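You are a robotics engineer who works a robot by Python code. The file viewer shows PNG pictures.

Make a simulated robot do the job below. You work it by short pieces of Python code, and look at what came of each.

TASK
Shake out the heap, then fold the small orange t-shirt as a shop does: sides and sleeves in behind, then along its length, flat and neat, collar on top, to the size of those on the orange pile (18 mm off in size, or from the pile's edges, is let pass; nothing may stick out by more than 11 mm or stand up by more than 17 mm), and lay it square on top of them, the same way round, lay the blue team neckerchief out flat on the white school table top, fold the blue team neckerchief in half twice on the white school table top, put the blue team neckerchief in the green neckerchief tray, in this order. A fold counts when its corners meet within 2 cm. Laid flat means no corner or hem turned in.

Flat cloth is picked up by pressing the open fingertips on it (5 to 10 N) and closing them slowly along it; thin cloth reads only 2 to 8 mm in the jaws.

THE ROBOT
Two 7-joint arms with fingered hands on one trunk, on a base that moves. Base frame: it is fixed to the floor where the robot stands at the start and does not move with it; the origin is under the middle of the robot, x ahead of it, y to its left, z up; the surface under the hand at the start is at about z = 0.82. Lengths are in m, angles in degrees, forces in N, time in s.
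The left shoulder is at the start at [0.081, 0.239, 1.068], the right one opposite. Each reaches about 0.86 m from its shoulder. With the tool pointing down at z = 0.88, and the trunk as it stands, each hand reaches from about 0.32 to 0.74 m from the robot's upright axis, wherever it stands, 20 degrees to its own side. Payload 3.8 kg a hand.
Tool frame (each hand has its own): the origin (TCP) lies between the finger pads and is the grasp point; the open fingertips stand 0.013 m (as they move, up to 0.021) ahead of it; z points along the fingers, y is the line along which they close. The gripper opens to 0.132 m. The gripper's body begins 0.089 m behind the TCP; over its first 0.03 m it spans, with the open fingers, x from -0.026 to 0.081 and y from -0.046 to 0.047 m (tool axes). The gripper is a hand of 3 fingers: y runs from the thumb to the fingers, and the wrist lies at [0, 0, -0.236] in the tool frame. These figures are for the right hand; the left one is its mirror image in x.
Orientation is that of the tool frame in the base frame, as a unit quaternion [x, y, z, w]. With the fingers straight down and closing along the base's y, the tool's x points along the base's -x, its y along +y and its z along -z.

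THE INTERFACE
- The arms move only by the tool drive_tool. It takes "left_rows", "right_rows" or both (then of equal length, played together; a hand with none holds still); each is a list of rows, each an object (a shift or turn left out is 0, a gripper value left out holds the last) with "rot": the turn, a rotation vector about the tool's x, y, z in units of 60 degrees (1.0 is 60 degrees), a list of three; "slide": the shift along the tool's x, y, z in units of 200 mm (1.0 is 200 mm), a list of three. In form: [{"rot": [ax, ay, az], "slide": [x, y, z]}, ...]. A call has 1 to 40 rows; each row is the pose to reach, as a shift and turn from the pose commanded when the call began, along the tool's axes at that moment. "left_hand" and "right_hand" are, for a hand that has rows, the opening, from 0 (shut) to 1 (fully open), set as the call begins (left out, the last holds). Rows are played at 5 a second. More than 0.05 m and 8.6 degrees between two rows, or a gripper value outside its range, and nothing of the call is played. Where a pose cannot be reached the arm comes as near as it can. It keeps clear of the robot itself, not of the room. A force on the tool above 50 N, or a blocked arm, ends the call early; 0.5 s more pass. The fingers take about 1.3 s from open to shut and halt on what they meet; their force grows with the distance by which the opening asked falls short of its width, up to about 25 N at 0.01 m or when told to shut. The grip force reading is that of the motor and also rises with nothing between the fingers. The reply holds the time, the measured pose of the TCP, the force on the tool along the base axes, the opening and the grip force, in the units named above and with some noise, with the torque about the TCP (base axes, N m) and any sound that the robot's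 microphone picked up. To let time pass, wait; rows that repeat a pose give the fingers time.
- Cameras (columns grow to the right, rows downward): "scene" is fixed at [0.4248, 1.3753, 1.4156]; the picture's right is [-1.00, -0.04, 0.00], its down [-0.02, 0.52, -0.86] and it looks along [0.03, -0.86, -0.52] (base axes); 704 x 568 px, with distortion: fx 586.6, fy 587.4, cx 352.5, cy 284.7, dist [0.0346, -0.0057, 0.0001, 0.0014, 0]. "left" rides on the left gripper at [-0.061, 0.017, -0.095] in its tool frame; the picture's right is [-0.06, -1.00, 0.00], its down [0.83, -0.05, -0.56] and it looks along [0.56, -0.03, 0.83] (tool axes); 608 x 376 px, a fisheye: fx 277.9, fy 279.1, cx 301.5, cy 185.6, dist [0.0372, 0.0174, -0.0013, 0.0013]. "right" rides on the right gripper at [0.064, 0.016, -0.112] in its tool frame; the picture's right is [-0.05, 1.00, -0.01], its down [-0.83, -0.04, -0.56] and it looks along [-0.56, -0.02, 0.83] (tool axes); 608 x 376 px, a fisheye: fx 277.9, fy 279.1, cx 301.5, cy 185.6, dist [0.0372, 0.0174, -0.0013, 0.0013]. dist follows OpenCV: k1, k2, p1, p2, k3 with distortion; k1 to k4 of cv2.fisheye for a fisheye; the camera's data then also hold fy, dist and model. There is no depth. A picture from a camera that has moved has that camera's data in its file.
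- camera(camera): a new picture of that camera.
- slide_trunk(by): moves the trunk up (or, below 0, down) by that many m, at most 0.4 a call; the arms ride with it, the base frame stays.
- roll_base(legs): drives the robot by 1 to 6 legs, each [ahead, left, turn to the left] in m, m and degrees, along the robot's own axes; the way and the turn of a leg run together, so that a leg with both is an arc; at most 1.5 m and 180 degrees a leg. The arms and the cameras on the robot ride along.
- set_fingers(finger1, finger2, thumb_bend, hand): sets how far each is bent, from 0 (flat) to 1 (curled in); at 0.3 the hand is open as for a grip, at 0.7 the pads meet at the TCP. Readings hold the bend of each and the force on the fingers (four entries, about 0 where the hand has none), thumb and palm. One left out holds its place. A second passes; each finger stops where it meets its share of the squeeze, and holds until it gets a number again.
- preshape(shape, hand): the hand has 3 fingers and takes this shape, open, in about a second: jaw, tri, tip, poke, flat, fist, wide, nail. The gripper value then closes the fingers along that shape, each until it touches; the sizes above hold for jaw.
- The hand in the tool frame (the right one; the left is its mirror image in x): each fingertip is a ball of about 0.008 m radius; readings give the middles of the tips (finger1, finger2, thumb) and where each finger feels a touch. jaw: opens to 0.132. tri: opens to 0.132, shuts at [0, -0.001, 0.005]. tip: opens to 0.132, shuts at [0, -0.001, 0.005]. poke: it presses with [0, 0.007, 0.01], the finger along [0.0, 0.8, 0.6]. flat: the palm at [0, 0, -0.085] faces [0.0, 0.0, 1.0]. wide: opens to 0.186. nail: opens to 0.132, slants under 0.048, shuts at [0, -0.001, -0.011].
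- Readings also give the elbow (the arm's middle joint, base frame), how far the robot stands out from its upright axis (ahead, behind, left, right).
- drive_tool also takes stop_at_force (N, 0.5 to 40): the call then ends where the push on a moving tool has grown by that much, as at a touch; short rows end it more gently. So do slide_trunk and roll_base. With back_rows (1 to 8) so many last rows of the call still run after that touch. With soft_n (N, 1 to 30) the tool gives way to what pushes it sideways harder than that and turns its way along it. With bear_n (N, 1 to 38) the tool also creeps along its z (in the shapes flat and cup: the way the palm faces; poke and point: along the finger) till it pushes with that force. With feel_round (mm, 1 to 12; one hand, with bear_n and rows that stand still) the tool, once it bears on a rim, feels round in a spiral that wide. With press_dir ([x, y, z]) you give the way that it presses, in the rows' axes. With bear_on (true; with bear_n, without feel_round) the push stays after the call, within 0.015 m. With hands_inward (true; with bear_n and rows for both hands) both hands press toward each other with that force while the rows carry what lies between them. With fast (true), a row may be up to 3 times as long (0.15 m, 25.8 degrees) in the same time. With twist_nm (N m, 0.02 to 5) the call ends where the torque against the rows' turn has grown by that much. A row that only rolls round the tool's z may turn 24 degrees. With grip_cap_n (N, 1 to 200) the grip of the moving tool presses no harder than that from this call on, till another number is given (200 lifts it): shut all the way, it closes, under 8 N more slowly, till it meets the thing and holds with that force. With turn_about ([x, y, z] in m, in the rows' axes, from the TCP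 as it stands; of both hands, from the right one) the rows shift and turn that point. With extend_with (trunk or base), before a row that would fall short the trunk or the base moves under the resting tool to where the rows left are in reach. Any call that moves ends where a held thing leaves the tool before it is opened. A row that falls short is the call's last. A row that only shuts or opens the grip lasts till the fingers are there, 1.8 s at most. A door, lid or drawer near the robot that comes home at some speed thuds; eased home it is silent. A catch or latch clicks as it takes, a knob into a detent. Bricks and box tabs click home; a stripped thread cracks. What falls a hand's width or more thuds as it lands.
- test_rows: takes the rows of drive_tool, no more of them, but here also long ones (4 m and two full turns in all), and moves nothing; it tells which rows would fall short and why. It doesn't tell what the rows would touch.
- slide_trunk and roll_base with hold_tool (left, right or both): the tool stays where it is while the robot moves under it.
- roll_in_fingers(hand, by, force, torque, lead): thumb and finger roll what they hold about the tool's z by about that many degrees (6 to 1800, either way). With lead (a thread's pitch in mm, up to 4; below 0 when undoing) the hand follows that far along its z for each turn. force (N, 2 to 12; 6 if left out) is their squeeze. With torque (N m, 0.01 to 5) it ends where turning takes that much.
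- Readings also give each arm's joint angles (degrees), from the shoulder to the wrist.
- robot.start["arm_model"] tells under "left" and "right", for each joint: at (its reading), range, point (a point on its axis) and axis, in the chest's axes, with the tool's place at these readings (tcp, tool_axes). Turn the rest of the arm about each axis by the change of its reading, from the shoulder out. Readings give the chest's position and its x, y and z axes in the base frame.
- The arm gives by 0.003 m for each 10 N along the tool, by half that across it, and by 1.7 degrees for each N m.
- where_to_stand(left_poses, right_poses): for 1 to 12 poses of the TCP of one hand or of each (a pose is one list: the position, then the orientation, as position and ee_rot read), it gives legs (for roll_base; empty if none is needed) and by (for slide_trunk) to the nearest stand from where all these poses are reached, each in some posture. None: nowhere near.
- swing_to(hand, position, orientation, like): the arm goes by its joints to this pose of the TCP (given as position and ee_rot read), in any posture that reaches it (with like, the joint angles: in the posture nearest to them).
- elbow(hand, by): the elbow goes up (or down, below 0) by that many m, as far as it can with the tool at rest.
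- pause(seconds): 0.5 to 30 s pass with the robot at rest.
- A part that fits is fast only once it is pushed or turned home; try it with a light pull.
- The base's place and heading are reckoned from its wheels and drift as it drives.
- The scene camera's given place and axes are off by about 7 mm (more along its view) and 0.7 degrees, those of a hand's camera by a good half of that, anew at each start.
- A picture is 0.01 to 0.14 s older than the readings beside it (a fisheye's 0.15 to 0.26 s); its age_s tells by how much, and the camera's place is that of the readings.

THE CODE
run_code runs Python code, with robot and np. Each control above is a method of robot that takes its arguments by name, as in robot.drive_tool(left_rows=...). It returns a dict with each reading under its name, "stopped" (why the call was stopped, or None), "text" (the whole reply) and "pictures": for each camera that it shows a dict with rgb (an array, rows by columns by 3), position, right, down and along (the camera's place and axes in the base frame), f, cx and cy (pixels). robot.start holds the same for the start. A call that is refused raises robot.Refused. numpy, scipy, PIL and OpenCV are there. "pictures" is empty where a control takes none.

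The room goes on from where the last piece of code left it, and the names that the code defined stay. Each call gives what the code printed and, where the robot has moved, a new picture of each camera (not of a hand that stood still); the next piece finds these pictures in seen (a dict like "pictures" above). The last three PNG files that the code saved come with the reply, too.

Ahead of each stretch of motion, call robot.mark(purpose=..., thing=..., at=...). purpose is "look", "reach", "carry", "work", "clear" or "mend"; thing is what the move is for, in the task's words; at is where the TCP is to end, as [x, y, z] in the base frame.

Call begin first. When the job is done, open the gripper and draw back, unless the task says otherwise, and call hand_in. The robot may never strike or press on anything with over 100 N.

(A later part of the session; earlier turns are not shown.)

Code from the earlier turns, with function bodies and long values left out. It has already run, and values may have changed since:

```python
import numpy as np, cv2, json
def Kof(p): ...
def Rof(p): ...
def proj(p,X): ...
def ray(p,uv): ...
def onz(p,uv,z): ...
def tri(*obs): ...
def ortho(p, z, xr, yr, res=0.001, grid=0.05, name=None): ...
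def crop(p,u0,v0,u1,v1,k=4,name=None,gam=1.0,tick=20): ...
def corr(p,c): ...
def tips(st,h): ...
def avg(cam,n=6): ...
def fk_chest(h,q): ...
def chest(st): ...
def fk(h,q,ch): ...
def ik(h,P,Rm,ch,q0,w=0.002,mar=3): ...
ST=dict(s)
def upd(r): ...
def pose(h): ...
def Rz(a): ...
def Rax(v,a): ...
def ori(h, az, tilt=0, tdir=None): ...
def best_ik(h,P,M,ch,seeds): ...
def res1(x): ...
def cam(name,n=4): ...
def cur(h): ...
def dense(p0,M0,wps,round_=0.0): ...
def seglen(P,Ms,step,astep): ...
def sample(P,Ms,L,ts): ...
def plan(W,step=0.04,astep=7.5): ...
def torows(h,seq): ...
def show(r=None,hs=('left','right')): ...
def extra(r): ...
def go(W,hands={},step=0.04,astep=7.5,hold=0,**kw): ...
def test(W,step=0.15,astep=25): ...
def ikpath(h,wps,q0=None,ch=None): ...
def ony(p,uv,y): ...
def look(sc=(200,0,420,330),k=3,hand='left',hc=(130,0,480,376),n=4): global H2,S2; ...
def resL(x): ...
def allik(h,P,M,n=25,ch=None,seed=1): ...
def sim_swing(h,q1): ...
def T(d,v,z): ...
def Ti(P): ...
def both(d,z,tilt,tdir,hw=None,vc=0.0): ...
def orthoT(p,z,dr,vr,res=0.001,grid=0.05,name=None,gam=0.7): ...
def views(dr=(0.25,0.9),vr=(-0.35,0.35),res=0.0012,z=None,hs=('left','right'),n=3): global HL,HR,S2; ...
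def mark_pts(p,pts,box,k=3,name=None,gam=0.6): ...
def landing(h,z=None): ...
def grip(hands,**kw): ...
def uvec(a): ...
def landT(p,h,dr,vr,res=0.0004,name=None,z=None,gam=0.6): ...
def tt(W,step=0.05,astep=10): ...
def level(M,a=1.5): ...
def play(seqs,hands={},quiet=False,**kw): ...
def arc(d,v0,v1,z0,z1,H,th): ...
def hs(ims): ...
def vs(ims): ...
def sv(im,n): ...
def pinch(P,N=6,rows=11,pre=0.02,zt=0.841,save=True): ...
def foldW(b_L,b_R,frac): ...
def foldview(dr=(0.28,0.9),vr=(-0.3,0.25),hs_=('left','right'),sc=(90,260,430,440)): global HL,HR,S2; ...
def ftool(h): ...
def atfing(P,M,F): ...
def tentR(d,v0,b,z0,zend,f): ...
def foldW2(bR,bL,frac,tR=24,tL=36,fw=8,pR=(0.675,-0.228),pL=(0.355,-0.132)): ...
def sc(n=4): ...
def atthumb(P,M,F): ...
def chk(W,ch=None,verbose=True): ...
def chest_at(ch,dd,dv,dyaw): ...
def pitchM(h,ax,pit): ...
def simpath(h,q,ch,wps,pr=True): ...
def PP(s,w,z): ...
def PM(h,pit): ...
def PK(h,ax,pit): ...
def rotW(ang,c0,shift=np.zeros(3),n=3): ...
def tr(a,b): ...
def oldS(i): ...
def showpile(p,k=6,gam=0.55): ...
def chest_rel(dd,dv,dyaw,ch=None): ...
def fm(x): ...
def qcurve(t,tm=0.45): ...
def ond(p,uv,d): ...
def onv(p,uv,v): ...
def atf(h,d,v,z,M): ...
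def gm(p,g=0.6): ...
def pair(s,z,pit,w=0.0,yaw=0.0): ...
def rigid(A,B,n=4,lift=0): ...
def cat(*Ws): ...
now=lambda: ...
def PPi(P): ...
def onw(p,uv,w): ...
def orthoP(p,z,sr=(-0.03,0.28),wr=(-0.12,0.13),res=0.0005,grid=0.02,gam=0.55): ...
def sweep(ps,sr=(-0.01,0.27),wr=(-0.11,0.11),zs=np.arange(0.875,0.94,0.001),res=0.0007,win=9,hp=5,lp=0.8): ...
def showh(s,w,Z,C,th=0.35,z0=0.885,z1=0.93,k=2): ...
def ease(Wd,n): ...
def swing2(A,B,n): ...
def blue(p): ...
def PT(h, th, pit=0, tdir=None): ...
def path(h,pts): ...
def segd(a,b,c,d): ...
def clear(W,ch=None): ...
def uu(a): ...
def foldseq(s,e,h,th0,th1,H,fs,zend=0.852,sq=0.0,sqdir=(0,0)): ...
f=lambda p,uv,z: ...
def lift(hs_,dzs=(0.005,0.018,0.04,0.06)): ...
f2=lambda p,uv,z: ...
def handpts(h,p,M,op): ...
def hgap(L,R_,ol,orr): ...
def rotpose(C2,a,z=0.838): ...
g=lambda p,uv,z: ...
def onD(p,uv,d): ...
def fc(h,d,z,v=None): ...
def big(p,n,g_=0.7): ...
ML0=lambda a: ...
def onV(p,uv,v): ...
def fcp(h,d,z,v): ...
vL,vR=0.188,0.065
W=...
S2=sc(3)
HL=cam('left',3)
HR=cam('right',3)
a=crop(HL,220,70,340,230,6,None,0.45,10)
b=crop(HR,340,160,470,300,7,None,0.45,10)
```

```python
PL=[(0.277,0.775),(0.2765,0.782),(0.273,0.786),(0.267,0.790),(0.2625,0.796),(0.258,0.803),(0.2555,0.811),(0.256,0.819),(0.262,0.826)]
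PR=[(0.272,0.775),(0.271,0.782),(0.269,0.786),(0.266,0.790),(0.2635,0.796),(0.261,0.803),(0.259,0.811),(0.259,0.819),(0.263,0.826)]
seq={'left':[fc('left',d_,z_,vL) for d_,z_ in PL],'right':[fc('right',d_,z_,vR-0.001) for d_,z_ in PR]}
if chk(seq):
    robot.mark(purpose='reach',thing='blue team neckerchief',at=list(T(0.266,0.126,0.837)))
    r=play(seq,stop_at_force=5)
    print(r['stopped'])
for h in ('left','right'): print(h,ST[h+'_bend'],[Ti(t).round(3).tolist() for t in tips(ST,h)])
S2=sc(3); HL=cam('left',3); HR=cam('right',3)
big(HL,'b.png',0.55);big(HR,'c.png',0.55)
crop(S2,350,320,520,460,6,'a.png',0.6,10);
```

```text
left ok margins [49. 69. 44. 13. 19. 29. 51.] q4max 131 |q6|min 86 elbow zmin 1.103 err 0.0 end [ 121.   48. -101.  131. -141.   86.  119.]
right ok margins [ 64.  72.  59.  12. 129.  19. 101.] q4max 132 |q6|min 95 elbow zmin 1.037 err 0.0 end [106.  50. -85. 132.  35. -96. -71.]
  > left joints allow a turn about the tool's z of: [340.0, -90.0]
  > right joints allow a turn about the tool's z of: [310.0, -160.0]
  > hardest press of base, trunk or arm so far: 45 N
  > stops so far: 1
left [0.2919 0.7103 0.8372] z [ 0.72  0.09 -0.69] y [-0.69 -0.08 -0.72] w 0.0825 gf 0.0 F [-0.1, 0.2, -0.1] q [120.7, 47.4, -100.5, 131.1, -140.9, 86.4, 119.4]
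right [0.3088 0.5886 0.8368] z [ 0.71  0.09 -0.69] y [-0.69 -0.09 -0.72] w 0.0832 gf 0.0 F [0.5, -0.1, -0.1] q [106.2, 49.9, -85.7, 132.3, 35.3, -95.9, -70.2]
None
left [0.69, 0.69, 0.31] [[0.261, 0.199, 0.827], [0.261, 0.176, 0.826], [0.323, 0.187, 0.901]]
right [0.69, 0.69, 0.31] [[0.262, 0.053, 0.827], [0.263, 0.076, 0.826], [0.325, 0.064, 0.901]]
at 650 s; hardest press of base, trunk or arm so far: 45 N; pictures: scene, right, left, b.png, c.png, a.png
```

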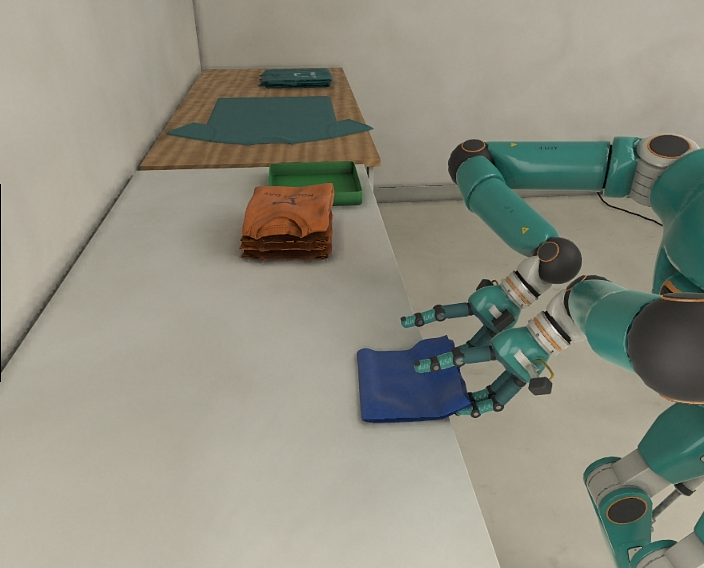

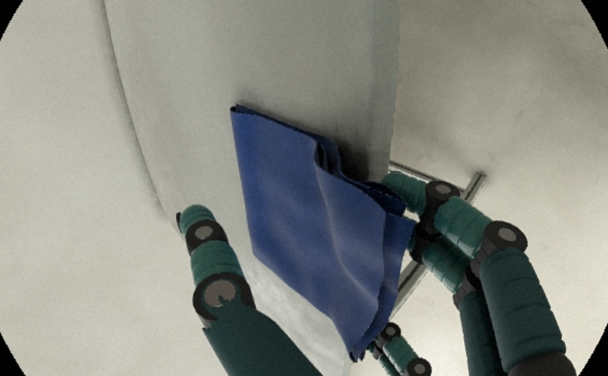

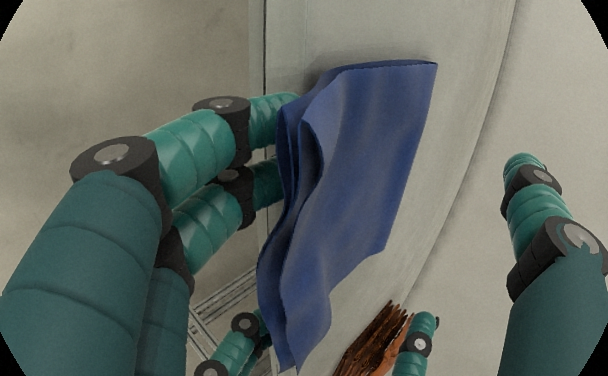

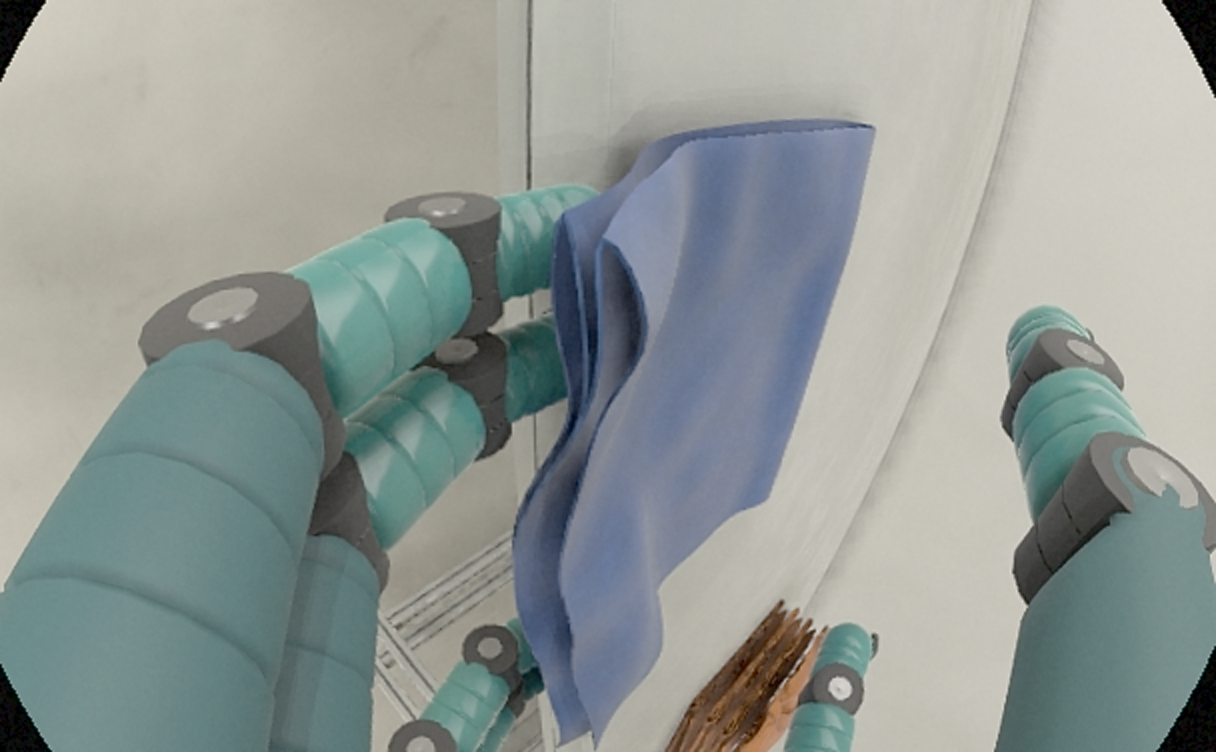

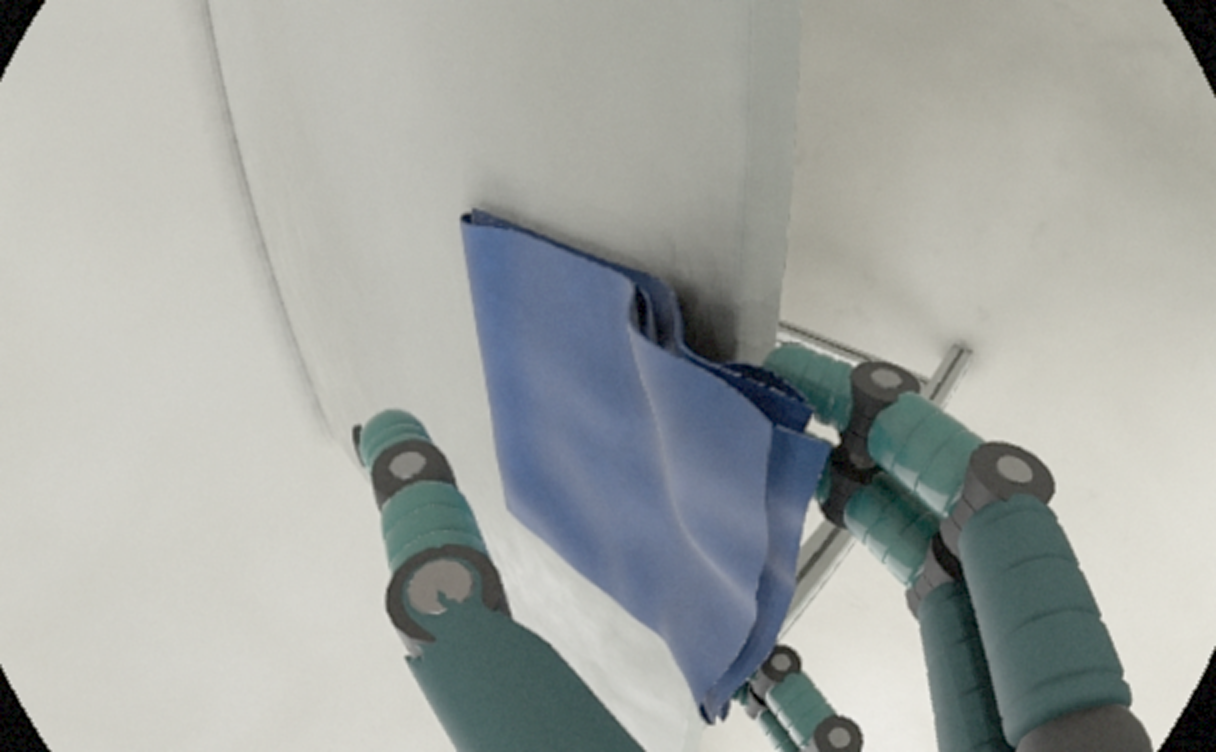

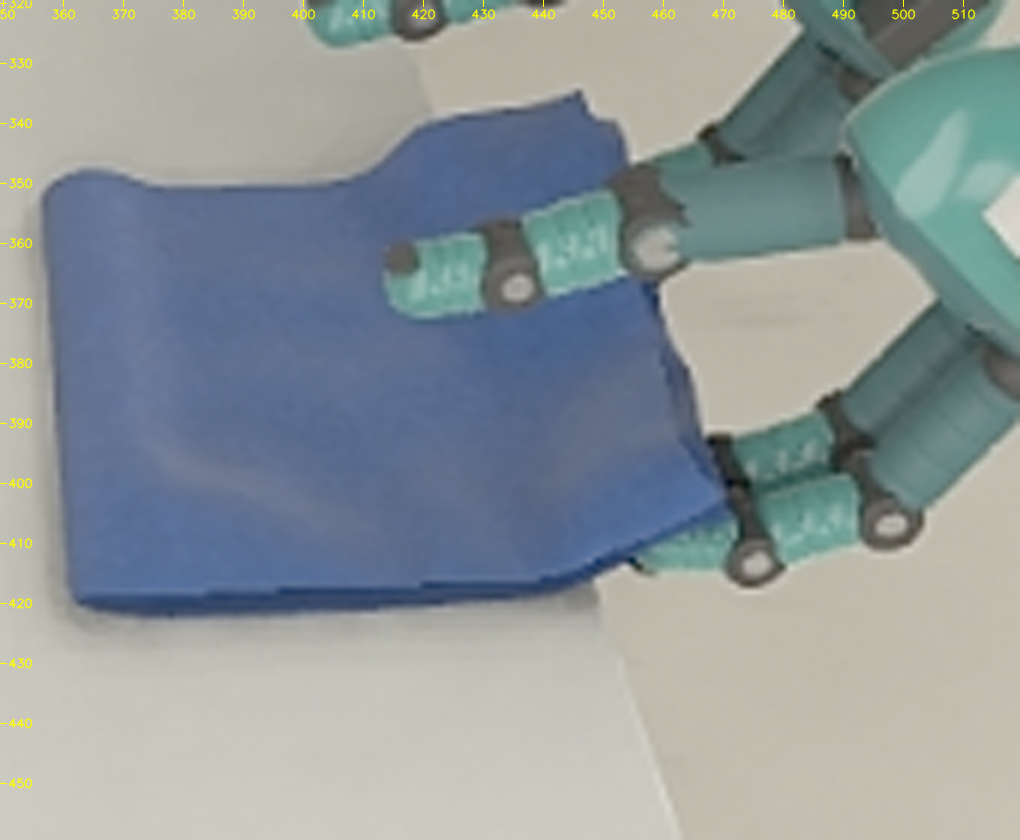

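```python
a=crop(HL,250,50,370,376,3,None,0.45,20); b=crop(HR,300,120,440,376,4,None,0.45,20); c=crop(S2,405,325,485,425,10,None,0.55,10)
sv(hs([a,b,c]),'a.png')
for nm,pp in [('L upper',[(S2,(470.3,403)),(HL,(302,120))]),('R top',[(S2,(446.3,334.7)),(HR,(386,212))]),('R top3',[(S2,(446.3,334.7)),(HR,(386,212)),(HL,(298,373))]),('R 2nd',[(S2,(452.5,340.5)),(HR,(415,222))])]:
    X,e=tri(*pp); print(nm,Ti(X).round(4),e)
print('L lower', onV(HL,(282,107),0.208), onV(HL,(282,107),0.211))
```

```text
L upper [0.2504 0.2055 0.8463] [0.0004, 0.0004]
R top [0.2479 0.044  0.8538] [0.0005, 0.0005]
R top3 [0.2488 0.0447 0.8535] [0.0009, 0.0011, 0.0013]
R 2nd [0.2384 0.0494 0.8453] [0.0001, 0.0001]
L lower [0.249 0.208 0.84 ] [0.2428 0.211  0.8468]
at 650 s; hardest press of base, trunk or arm so far: 45 N; pictures: a.png
```

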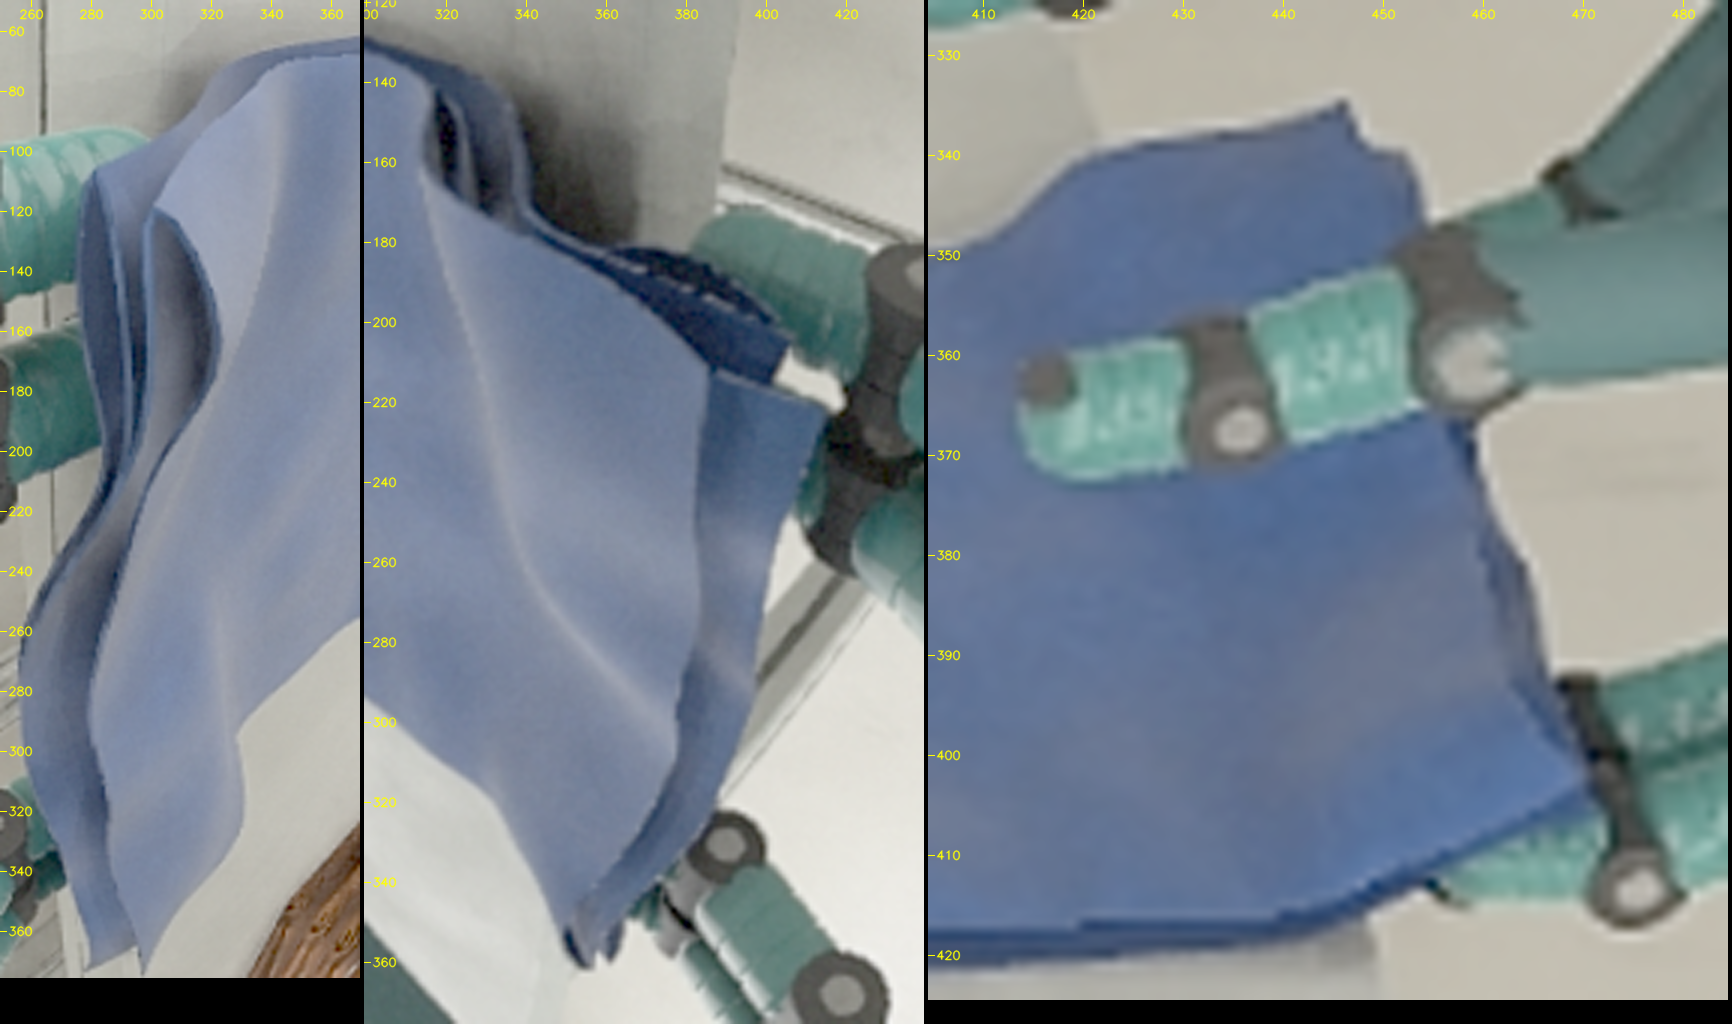

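```python
seq={'left':[fc('left',0.2605,0.829,vL),fc('left',0.2595,0.831,vL)],'right':[fc('right',0.260,0.830,vR-0.001),fc('right',0.257,0.833,vR-0.001)]}
r=play(seq,quiet=True)
HL=cam('left',2); HR=cam('right',2)
a=crop(HL,200,40,460,376,3,None,0.45,20); b=crop(HR,220,90,480,376,3,None,0.45,20)
sv(hs([a,b]),'a.png')
```

```text
> left joints allow a turn about the tool's z of: [340.0, -90.0]
  > right joints allow a turn about the tool's z of: [340.0, -160.0]
  > hardest press of base, trunk or arm so far: 45 N
  > stops so far: 1
at 651 s; hardest press of base, trunk or arm so far: 45 N; pictures: scene, right, left, a.png
```

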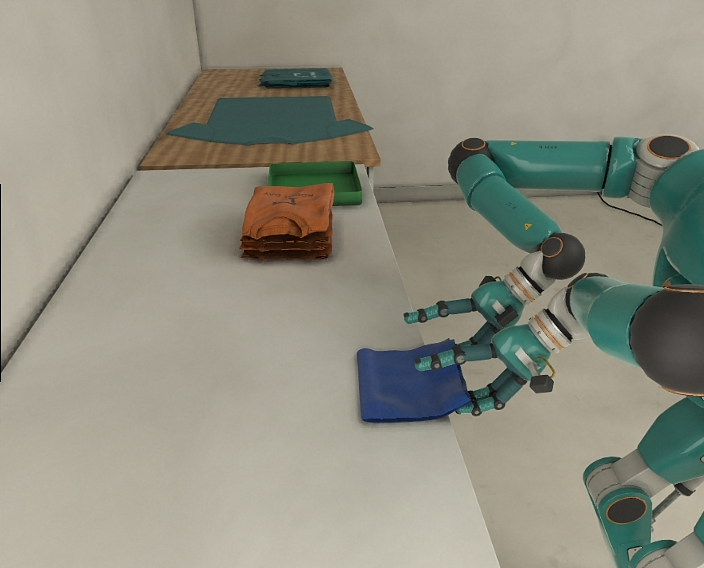

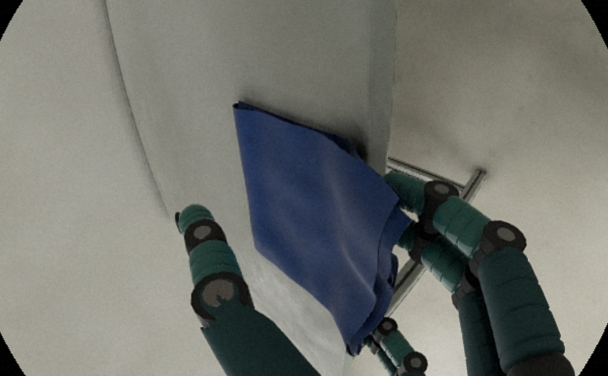

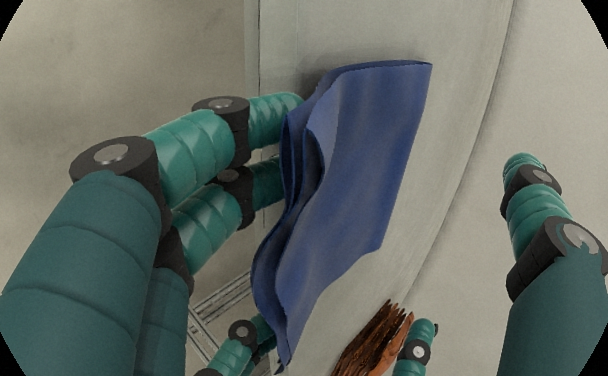

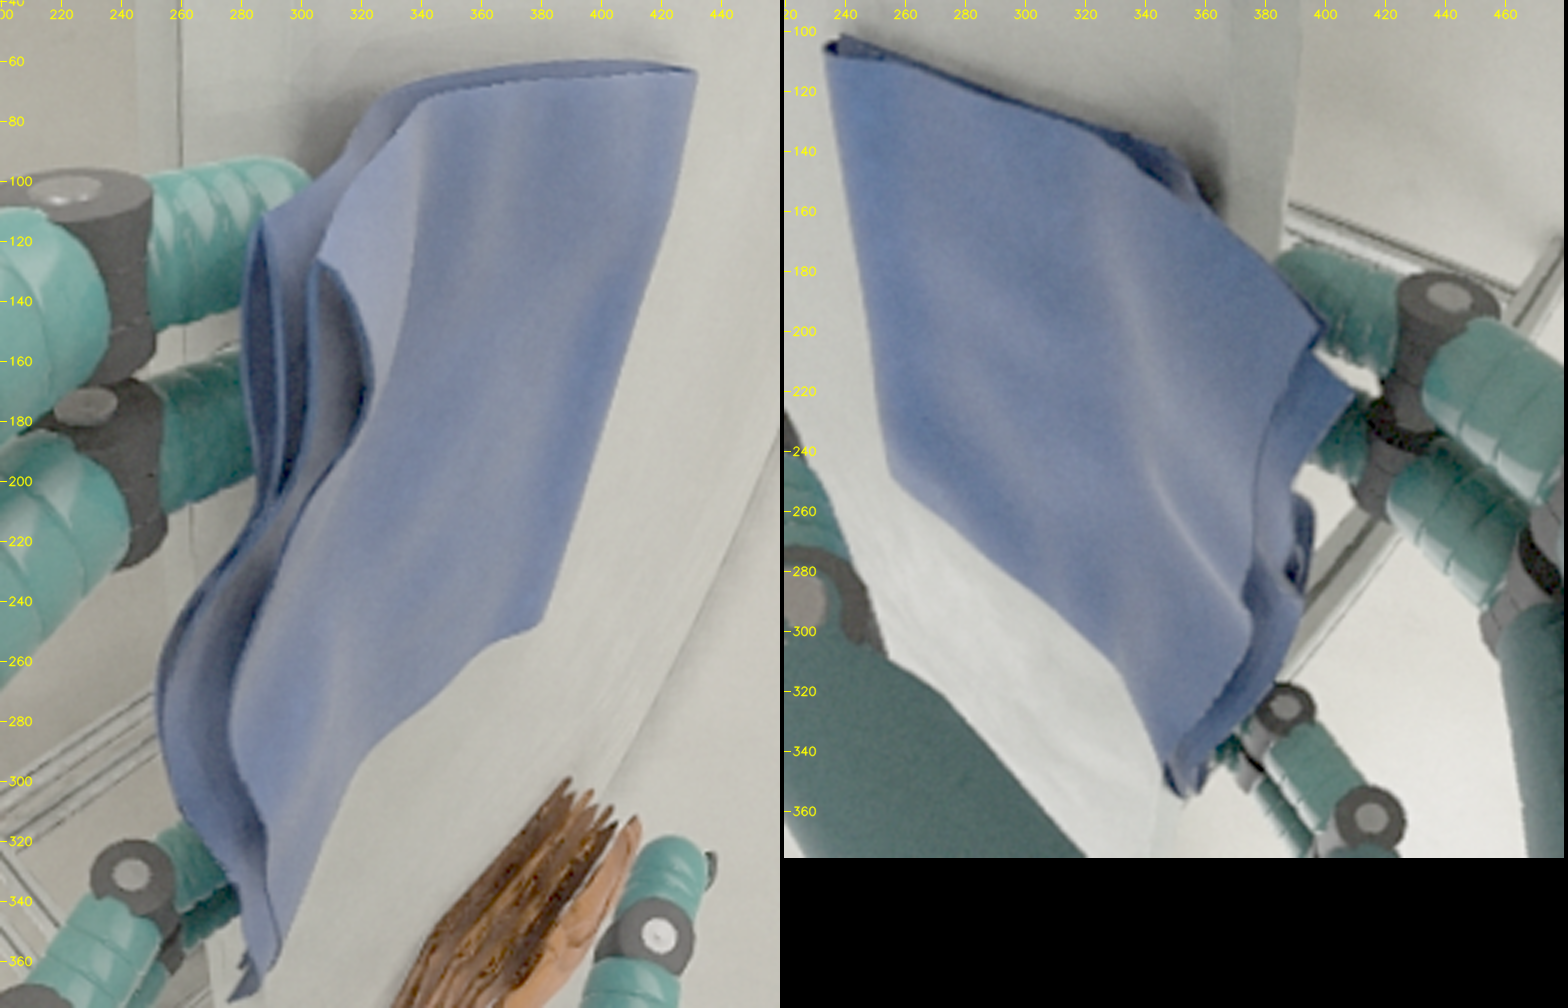

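```python
robot.mark(purpose='reach',thing='blue team neckerchief',at=list(T(0.262,0.126,0.842)))
for h in ('right','left'):
    r=upd(robot.set_fingers(thumb_bend=0.72,hand=h))
print([ (h,ST[h+'_bend'],ST[h+'_finger forces']) for h in ('left','right')])
r=upd(robot.pause(seconds=0.6))
print([ (h,ST[h+'_bend'],ST[h+'_finger forces']) for h in ('left','right')])
r=grip({'left':0,'right':0},grip_cap_n=15)
print([ (h,ST[h+'_bend'],ST[h+'_finger forces']) for h in ('left','right')])
S2=sc(3); HL=cam('left',3); HR=cam('right',3)
a=crop(HL,200,40,460,376,3,None,0.45,20); b=crop(HR,220,90,480,376,3,None,0.45,20)
sv(hs([a,b]),'a.png')
crop(S2,350,320,520,460,6,'b.png',0.6,10);
```

```text
[('left', [0.69, 0.69, 0.7], [0.0, 0.0, 0.0, 0.1, 0.0, 0.0]), ('right', [0.68, 0.68, 0.7], [0.0, 0.1, 0.0, 0.0, 0.1, 0.0])]
[('left', [0.69, 0.69, 0.7], [0.1, 0.0, 0.0, 0.0, 0.0, 0.0]), ('right', [0.68, 0.68, 0.7], [0.0, 0.1, 0.1, 0.1, 0.1, 0.1])]
  > left joints allow a turn about the tool's z of: [340.0, -90.0]
  > right joints allow a turn about the tool's z of: [340.0, -160.0]
  > hardest press of base, trunk or arm so far: 45 N
  > stops so far: 1
left [0.291  0.7112 0.8413] z [ 0.72  0.09 -0.69] y [-0.69 -0.09 -0.72] w 0.0 gf 7.7 F [-0.2, 0.3, -0.1] q [122.6, 47.8, -101.3, 131.7, -139.8, 85.9, 120.1]
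right [0.3042 0.5875 0.8432] z [ 0.71  0.09 -0.69] y [-0.69 -0.08 -0.72] w 0.0 gf 10.7 F [0.2, 0.2, 0.0] q [106.8, 50.5, -84.9, 133.8, 36.2, -96.7, -69.7]
[('left', [0.7, 0.7, 0.7], [0.0, 0.0, 0.0, 0.0, 0.0, 0.1]), ('right', [0.69, 0.68, 0.7], [0.0, 0.0, 0.0, 0.0, 0.1, 0.1])]
at 655 s; hardest press of base, trunk or arm so far: 45 N; pictures: scene, right, left, a.png, b.png
```

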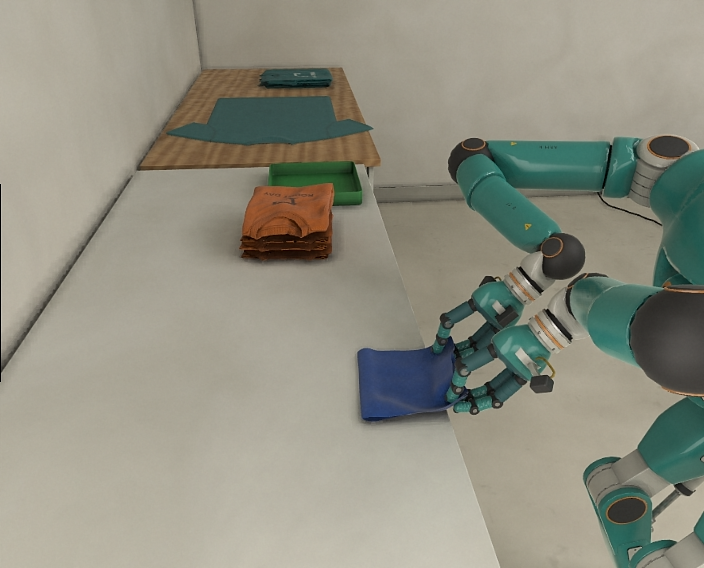

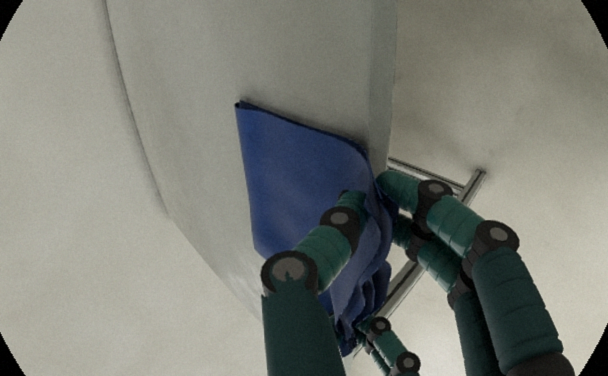

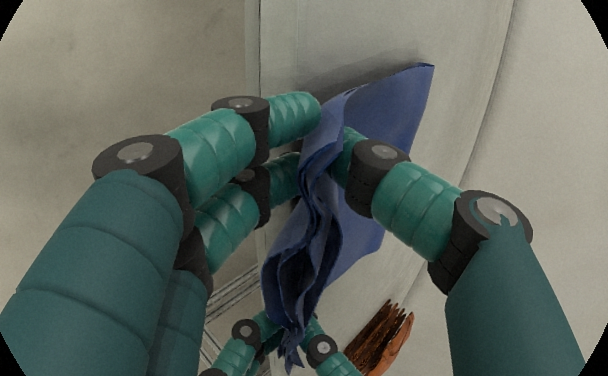

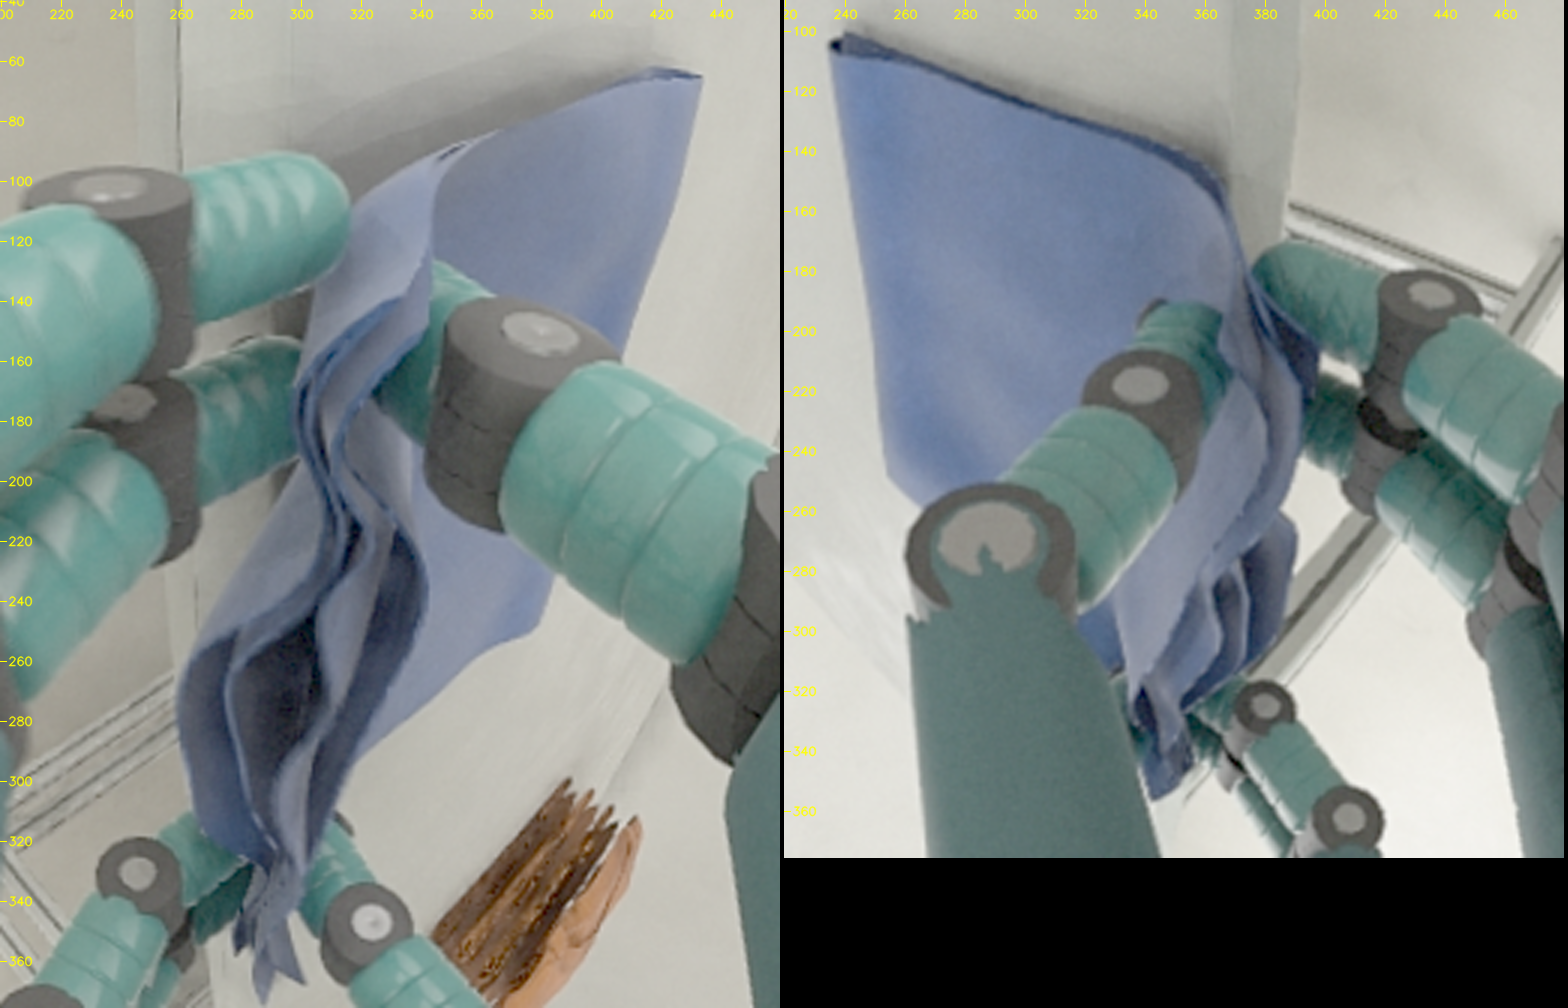

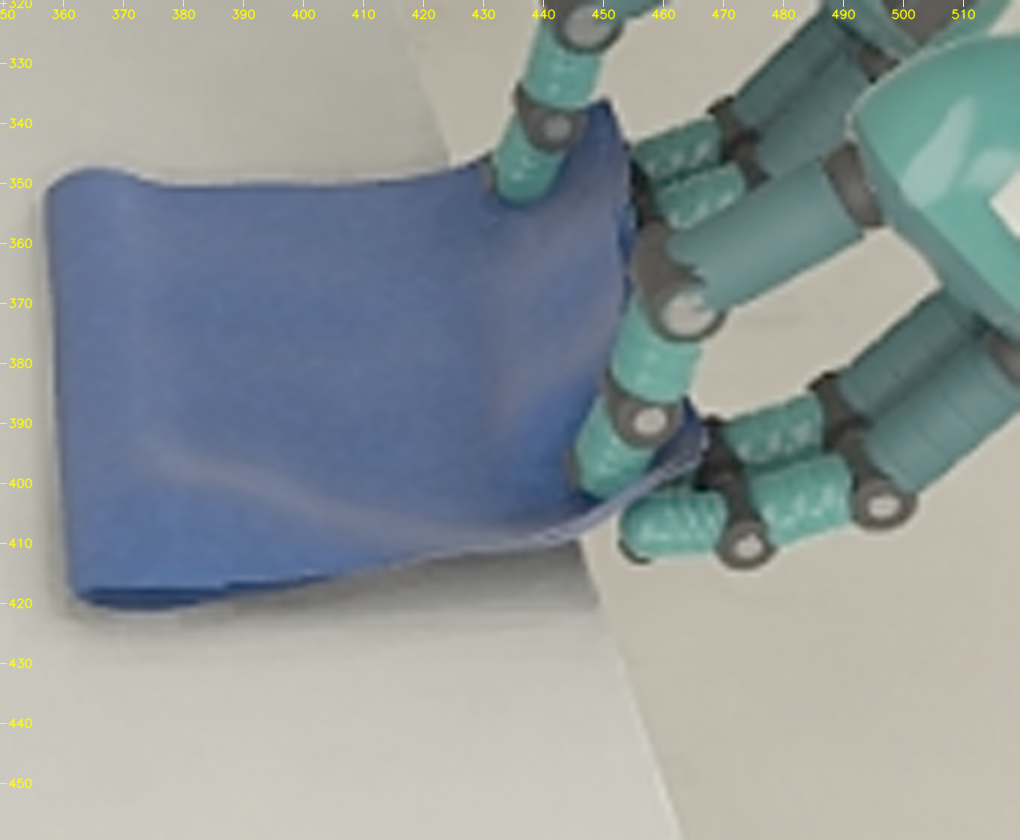

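```python
def two(d,z,pit,vc=0.126,hw=0.064): return {'left':(T(d,vc+hw,z),PK('left',7,pit)),'right':(T(d,vc-hw,z),PK('right',7,pit))}
def path2(L): return {h:[x[h] for x in L] for h in ('left','right')}
W=path2([two(0.268,0.86,43,hw=0.063),two(0.283,0.91,33,hw=0.0635),two(0.29,0.97,24),two(0.282,1.02,22),two(0.272,1.045,22)])
if chk(W):
    r=grip({'left':0,'right':0},grip_cap_n=15)
    robot.mark(purpose='carry',thing='blue team neckerchief',at=list(T(0.272,0.126,1.045)))
    r=go(W,step=0.022,astep=5)
    print(r['stopped'])
S2=sc(3); HL=cam('left',3); HR=cam('right',3)
big(HL,'b.png',0.55);big(HR,'c.png',0.55)
crop(S2,360,220,520,420,5,'a.png',0.6,10);
```

```text
left ok margins [29. 75. 51. 15. 38. 26. 61.] q4max 129 |q6|min 78 elbow zmin 1.159 err 0.0 end [141.  57. -81. 107. -82.  89.  79.]
right ok margins [43. 77. 68. 14. 74. 13. 74.] q4max 130 |q6|min 92 elbow zmin 1.088 err 0.0 end [ 127.   56.  -62.  108.   90. -102.  -98.]
  > left joints allow a turn about the tool's z of: [340.0, -90.0]
  > right joints allow a turn about the tool's z of: [340.0, -160.0]
  > hardest press of base, trunk or arm so far: 45 N
  > stops so far: 1
left [0.291  0.7111 0.8413] z [ 0.72  0.09 -0.69] y [-0.69 -0.09 -0.72] w 0.0 gf 15.0 F [0.1, -0.1, -0.2] q [122.6, 47.8, -101.3, 131.7, -139.8, 85.9, 120.1]
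right [0.3043 0.5875 0.8433] z [ 0.71  0.09 -0.69] y [-0.69 -0.08 -0.72] w 0.0 gf 14.9 F [0.5, 0.3, 0.6] q [106.8, 50.4, -84.9, 133.8, 36.1, -96.7, -69.7]
  > left joints allow a turn about the tool's z of: [250.0, -90.0]
  > right joints allow a turn about the tool's z of: [270.0, -70.0]
  > hardest press of base, trunk or arm so far: 45 N
  > stops so far: 1
left [0.3005 0.7131 1.0452] z [ 0.36  0.04 -0.93] y [-0.92 -0.11 -0.37] w 0.0 gf 15.6 F [0.5, -2.7, 0.0] q [141.4, 56.9, -81.5, 106.1, -81.8, 87.7, 78.7]
right [0.3143 0.5873 1.0458] z [ 0.37  0.05 -0.93] y [-0.92 -0.11 -0.37] w 0.0 gf 15.0 F [0.9, 2.8, 0.2] q [128.4, 56.1, -63.8, 108.1, 91.3, -100.5, -98.2]
None
at 658 s; hardest press of base, trunk or arm so far: 45 N; pictures: scene, right, left, b.png, c.png, a.png
```

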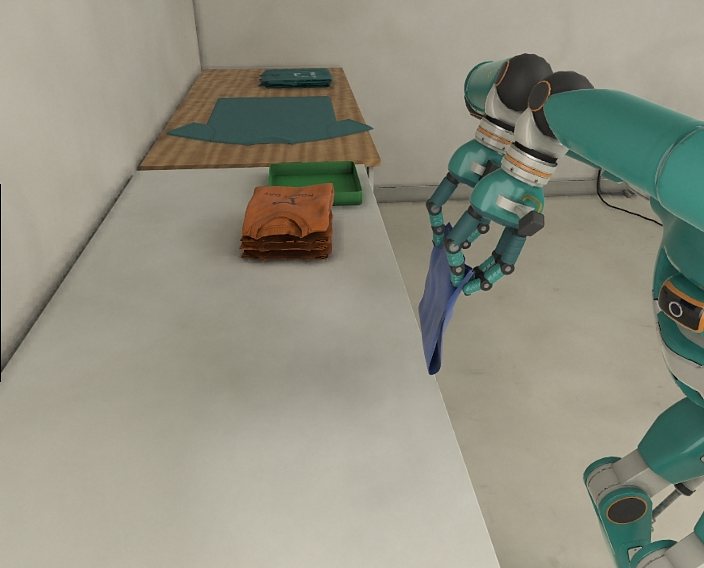

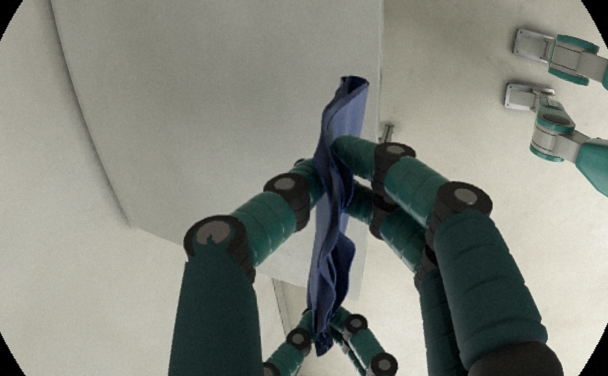

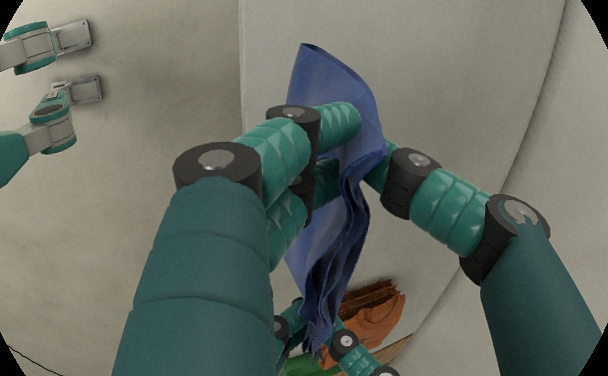

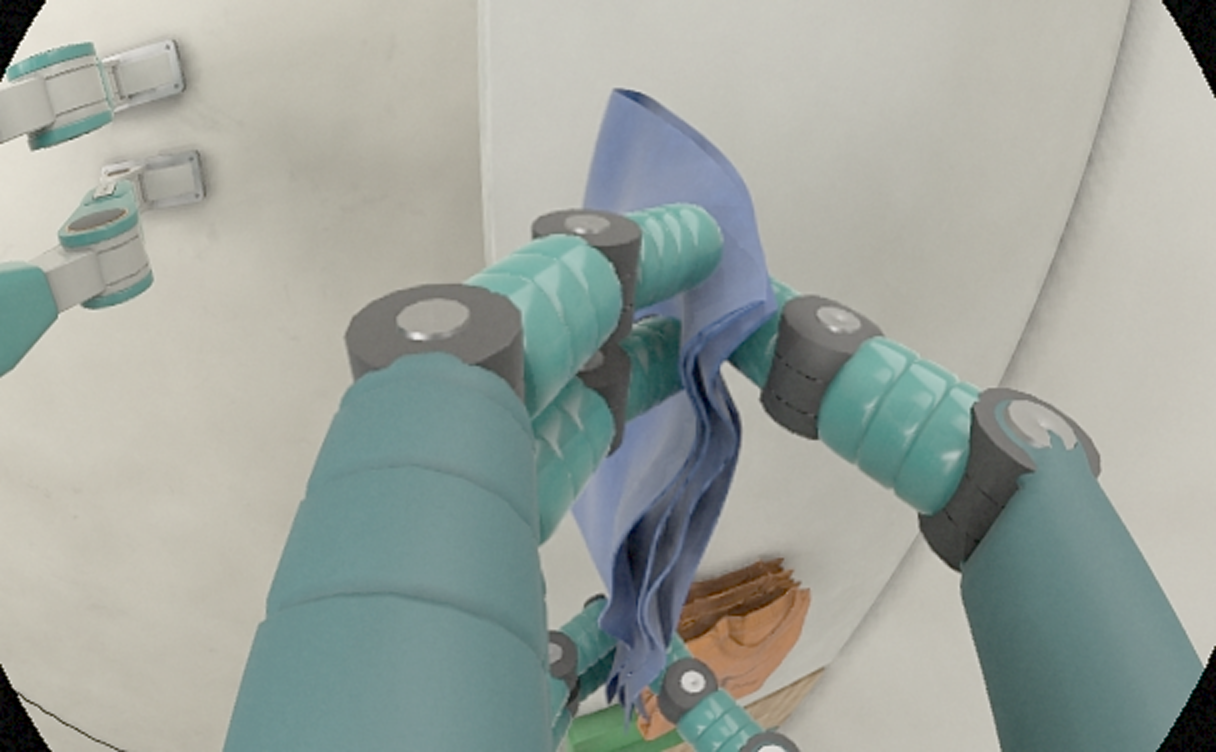

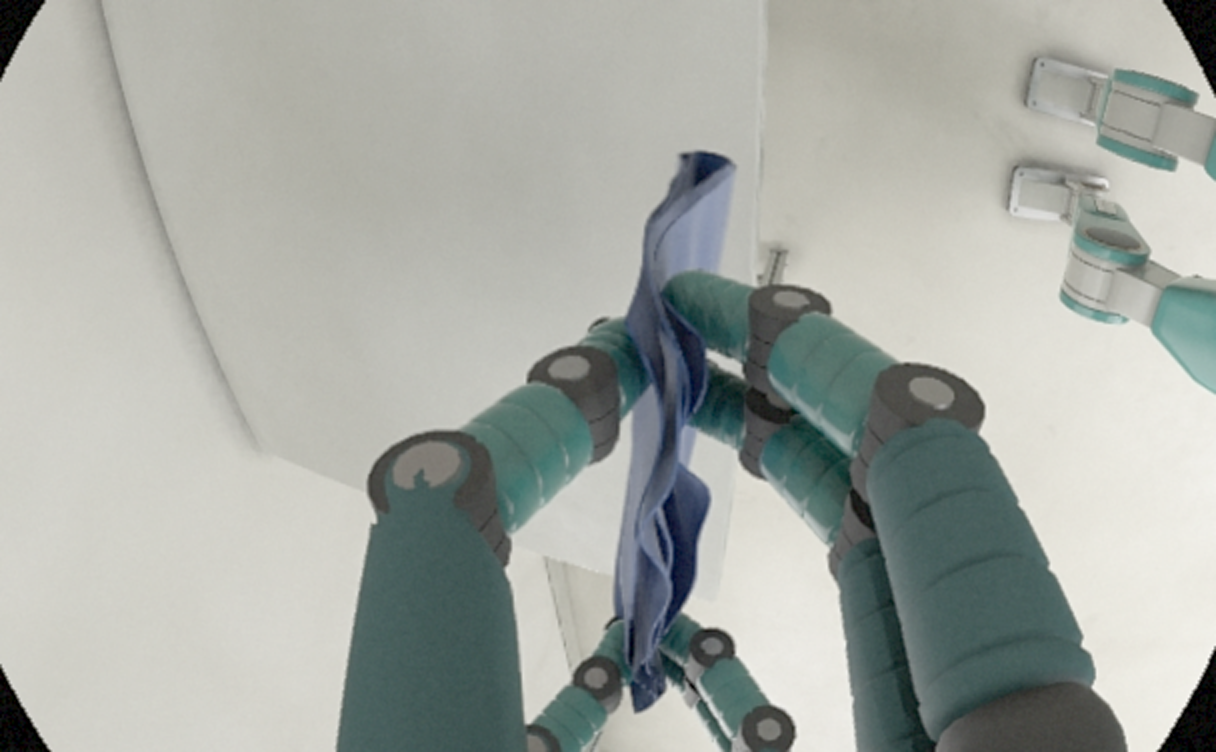

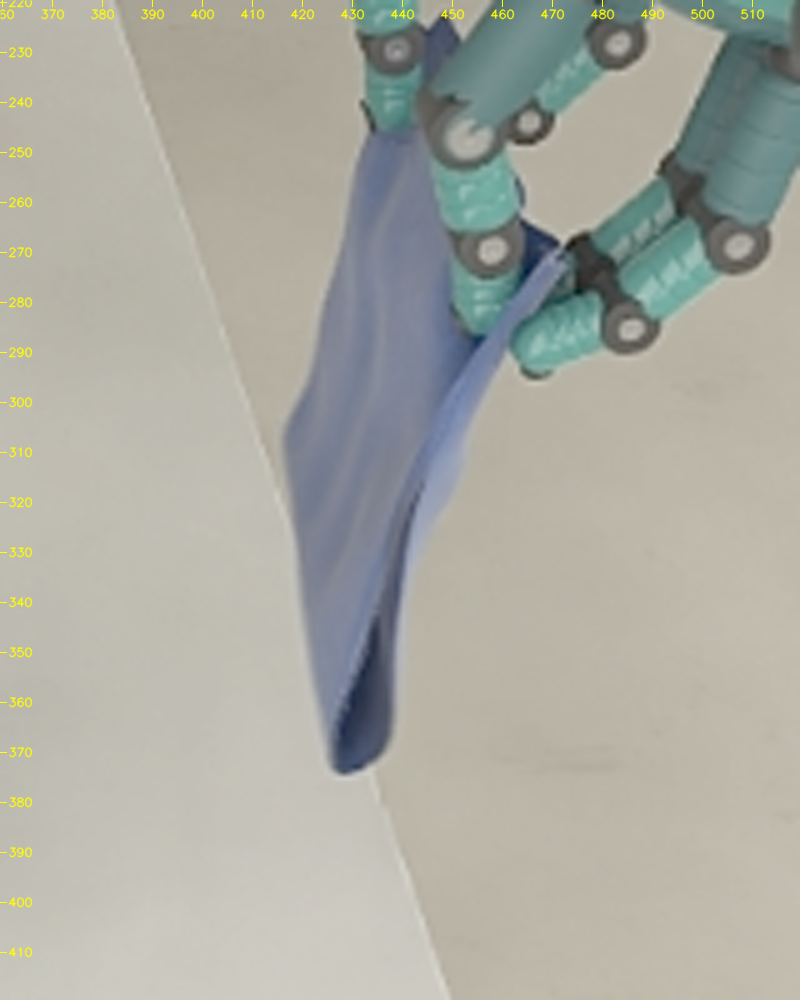

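```python
X,e=tri((S2,(428,374)),(HL,(308,44)));print('bottom left',Ti(X).round(4),e)
X,e=tri((S2,(419,315)),(HR,(352,77)));print('bottom right?',Ti(X).round(4),e)
crop(S2,225,150,385,275,8,'a.png',0.7,10)
print('pile',g(S2,(332,258),0.823).round(3),g(S2,(333,184),0.92).round(3),g(S2,(331,233),0.92).round(3))
print(ST['robot x, y, heading'],ST['stands out'])
```

```text
bottom left [0.3148 0.2131 0.9079] [0.0036, 0.0036]
bottom right? [0.2938 0.0479 0.8975] [0.0042, 0.0042]
pile [ 0.419 -0.312  0.823] [ 0.402 -0.512  0.92 ] [ 0.424 -0.234  0.92 ]
[-0.1971, 0.5886, 8.2] [0.55, 0.28, 0.4, 0.42]
at 658 s; hardest press of base, trunk or arm so far: 45 N; pictures: a.png
```

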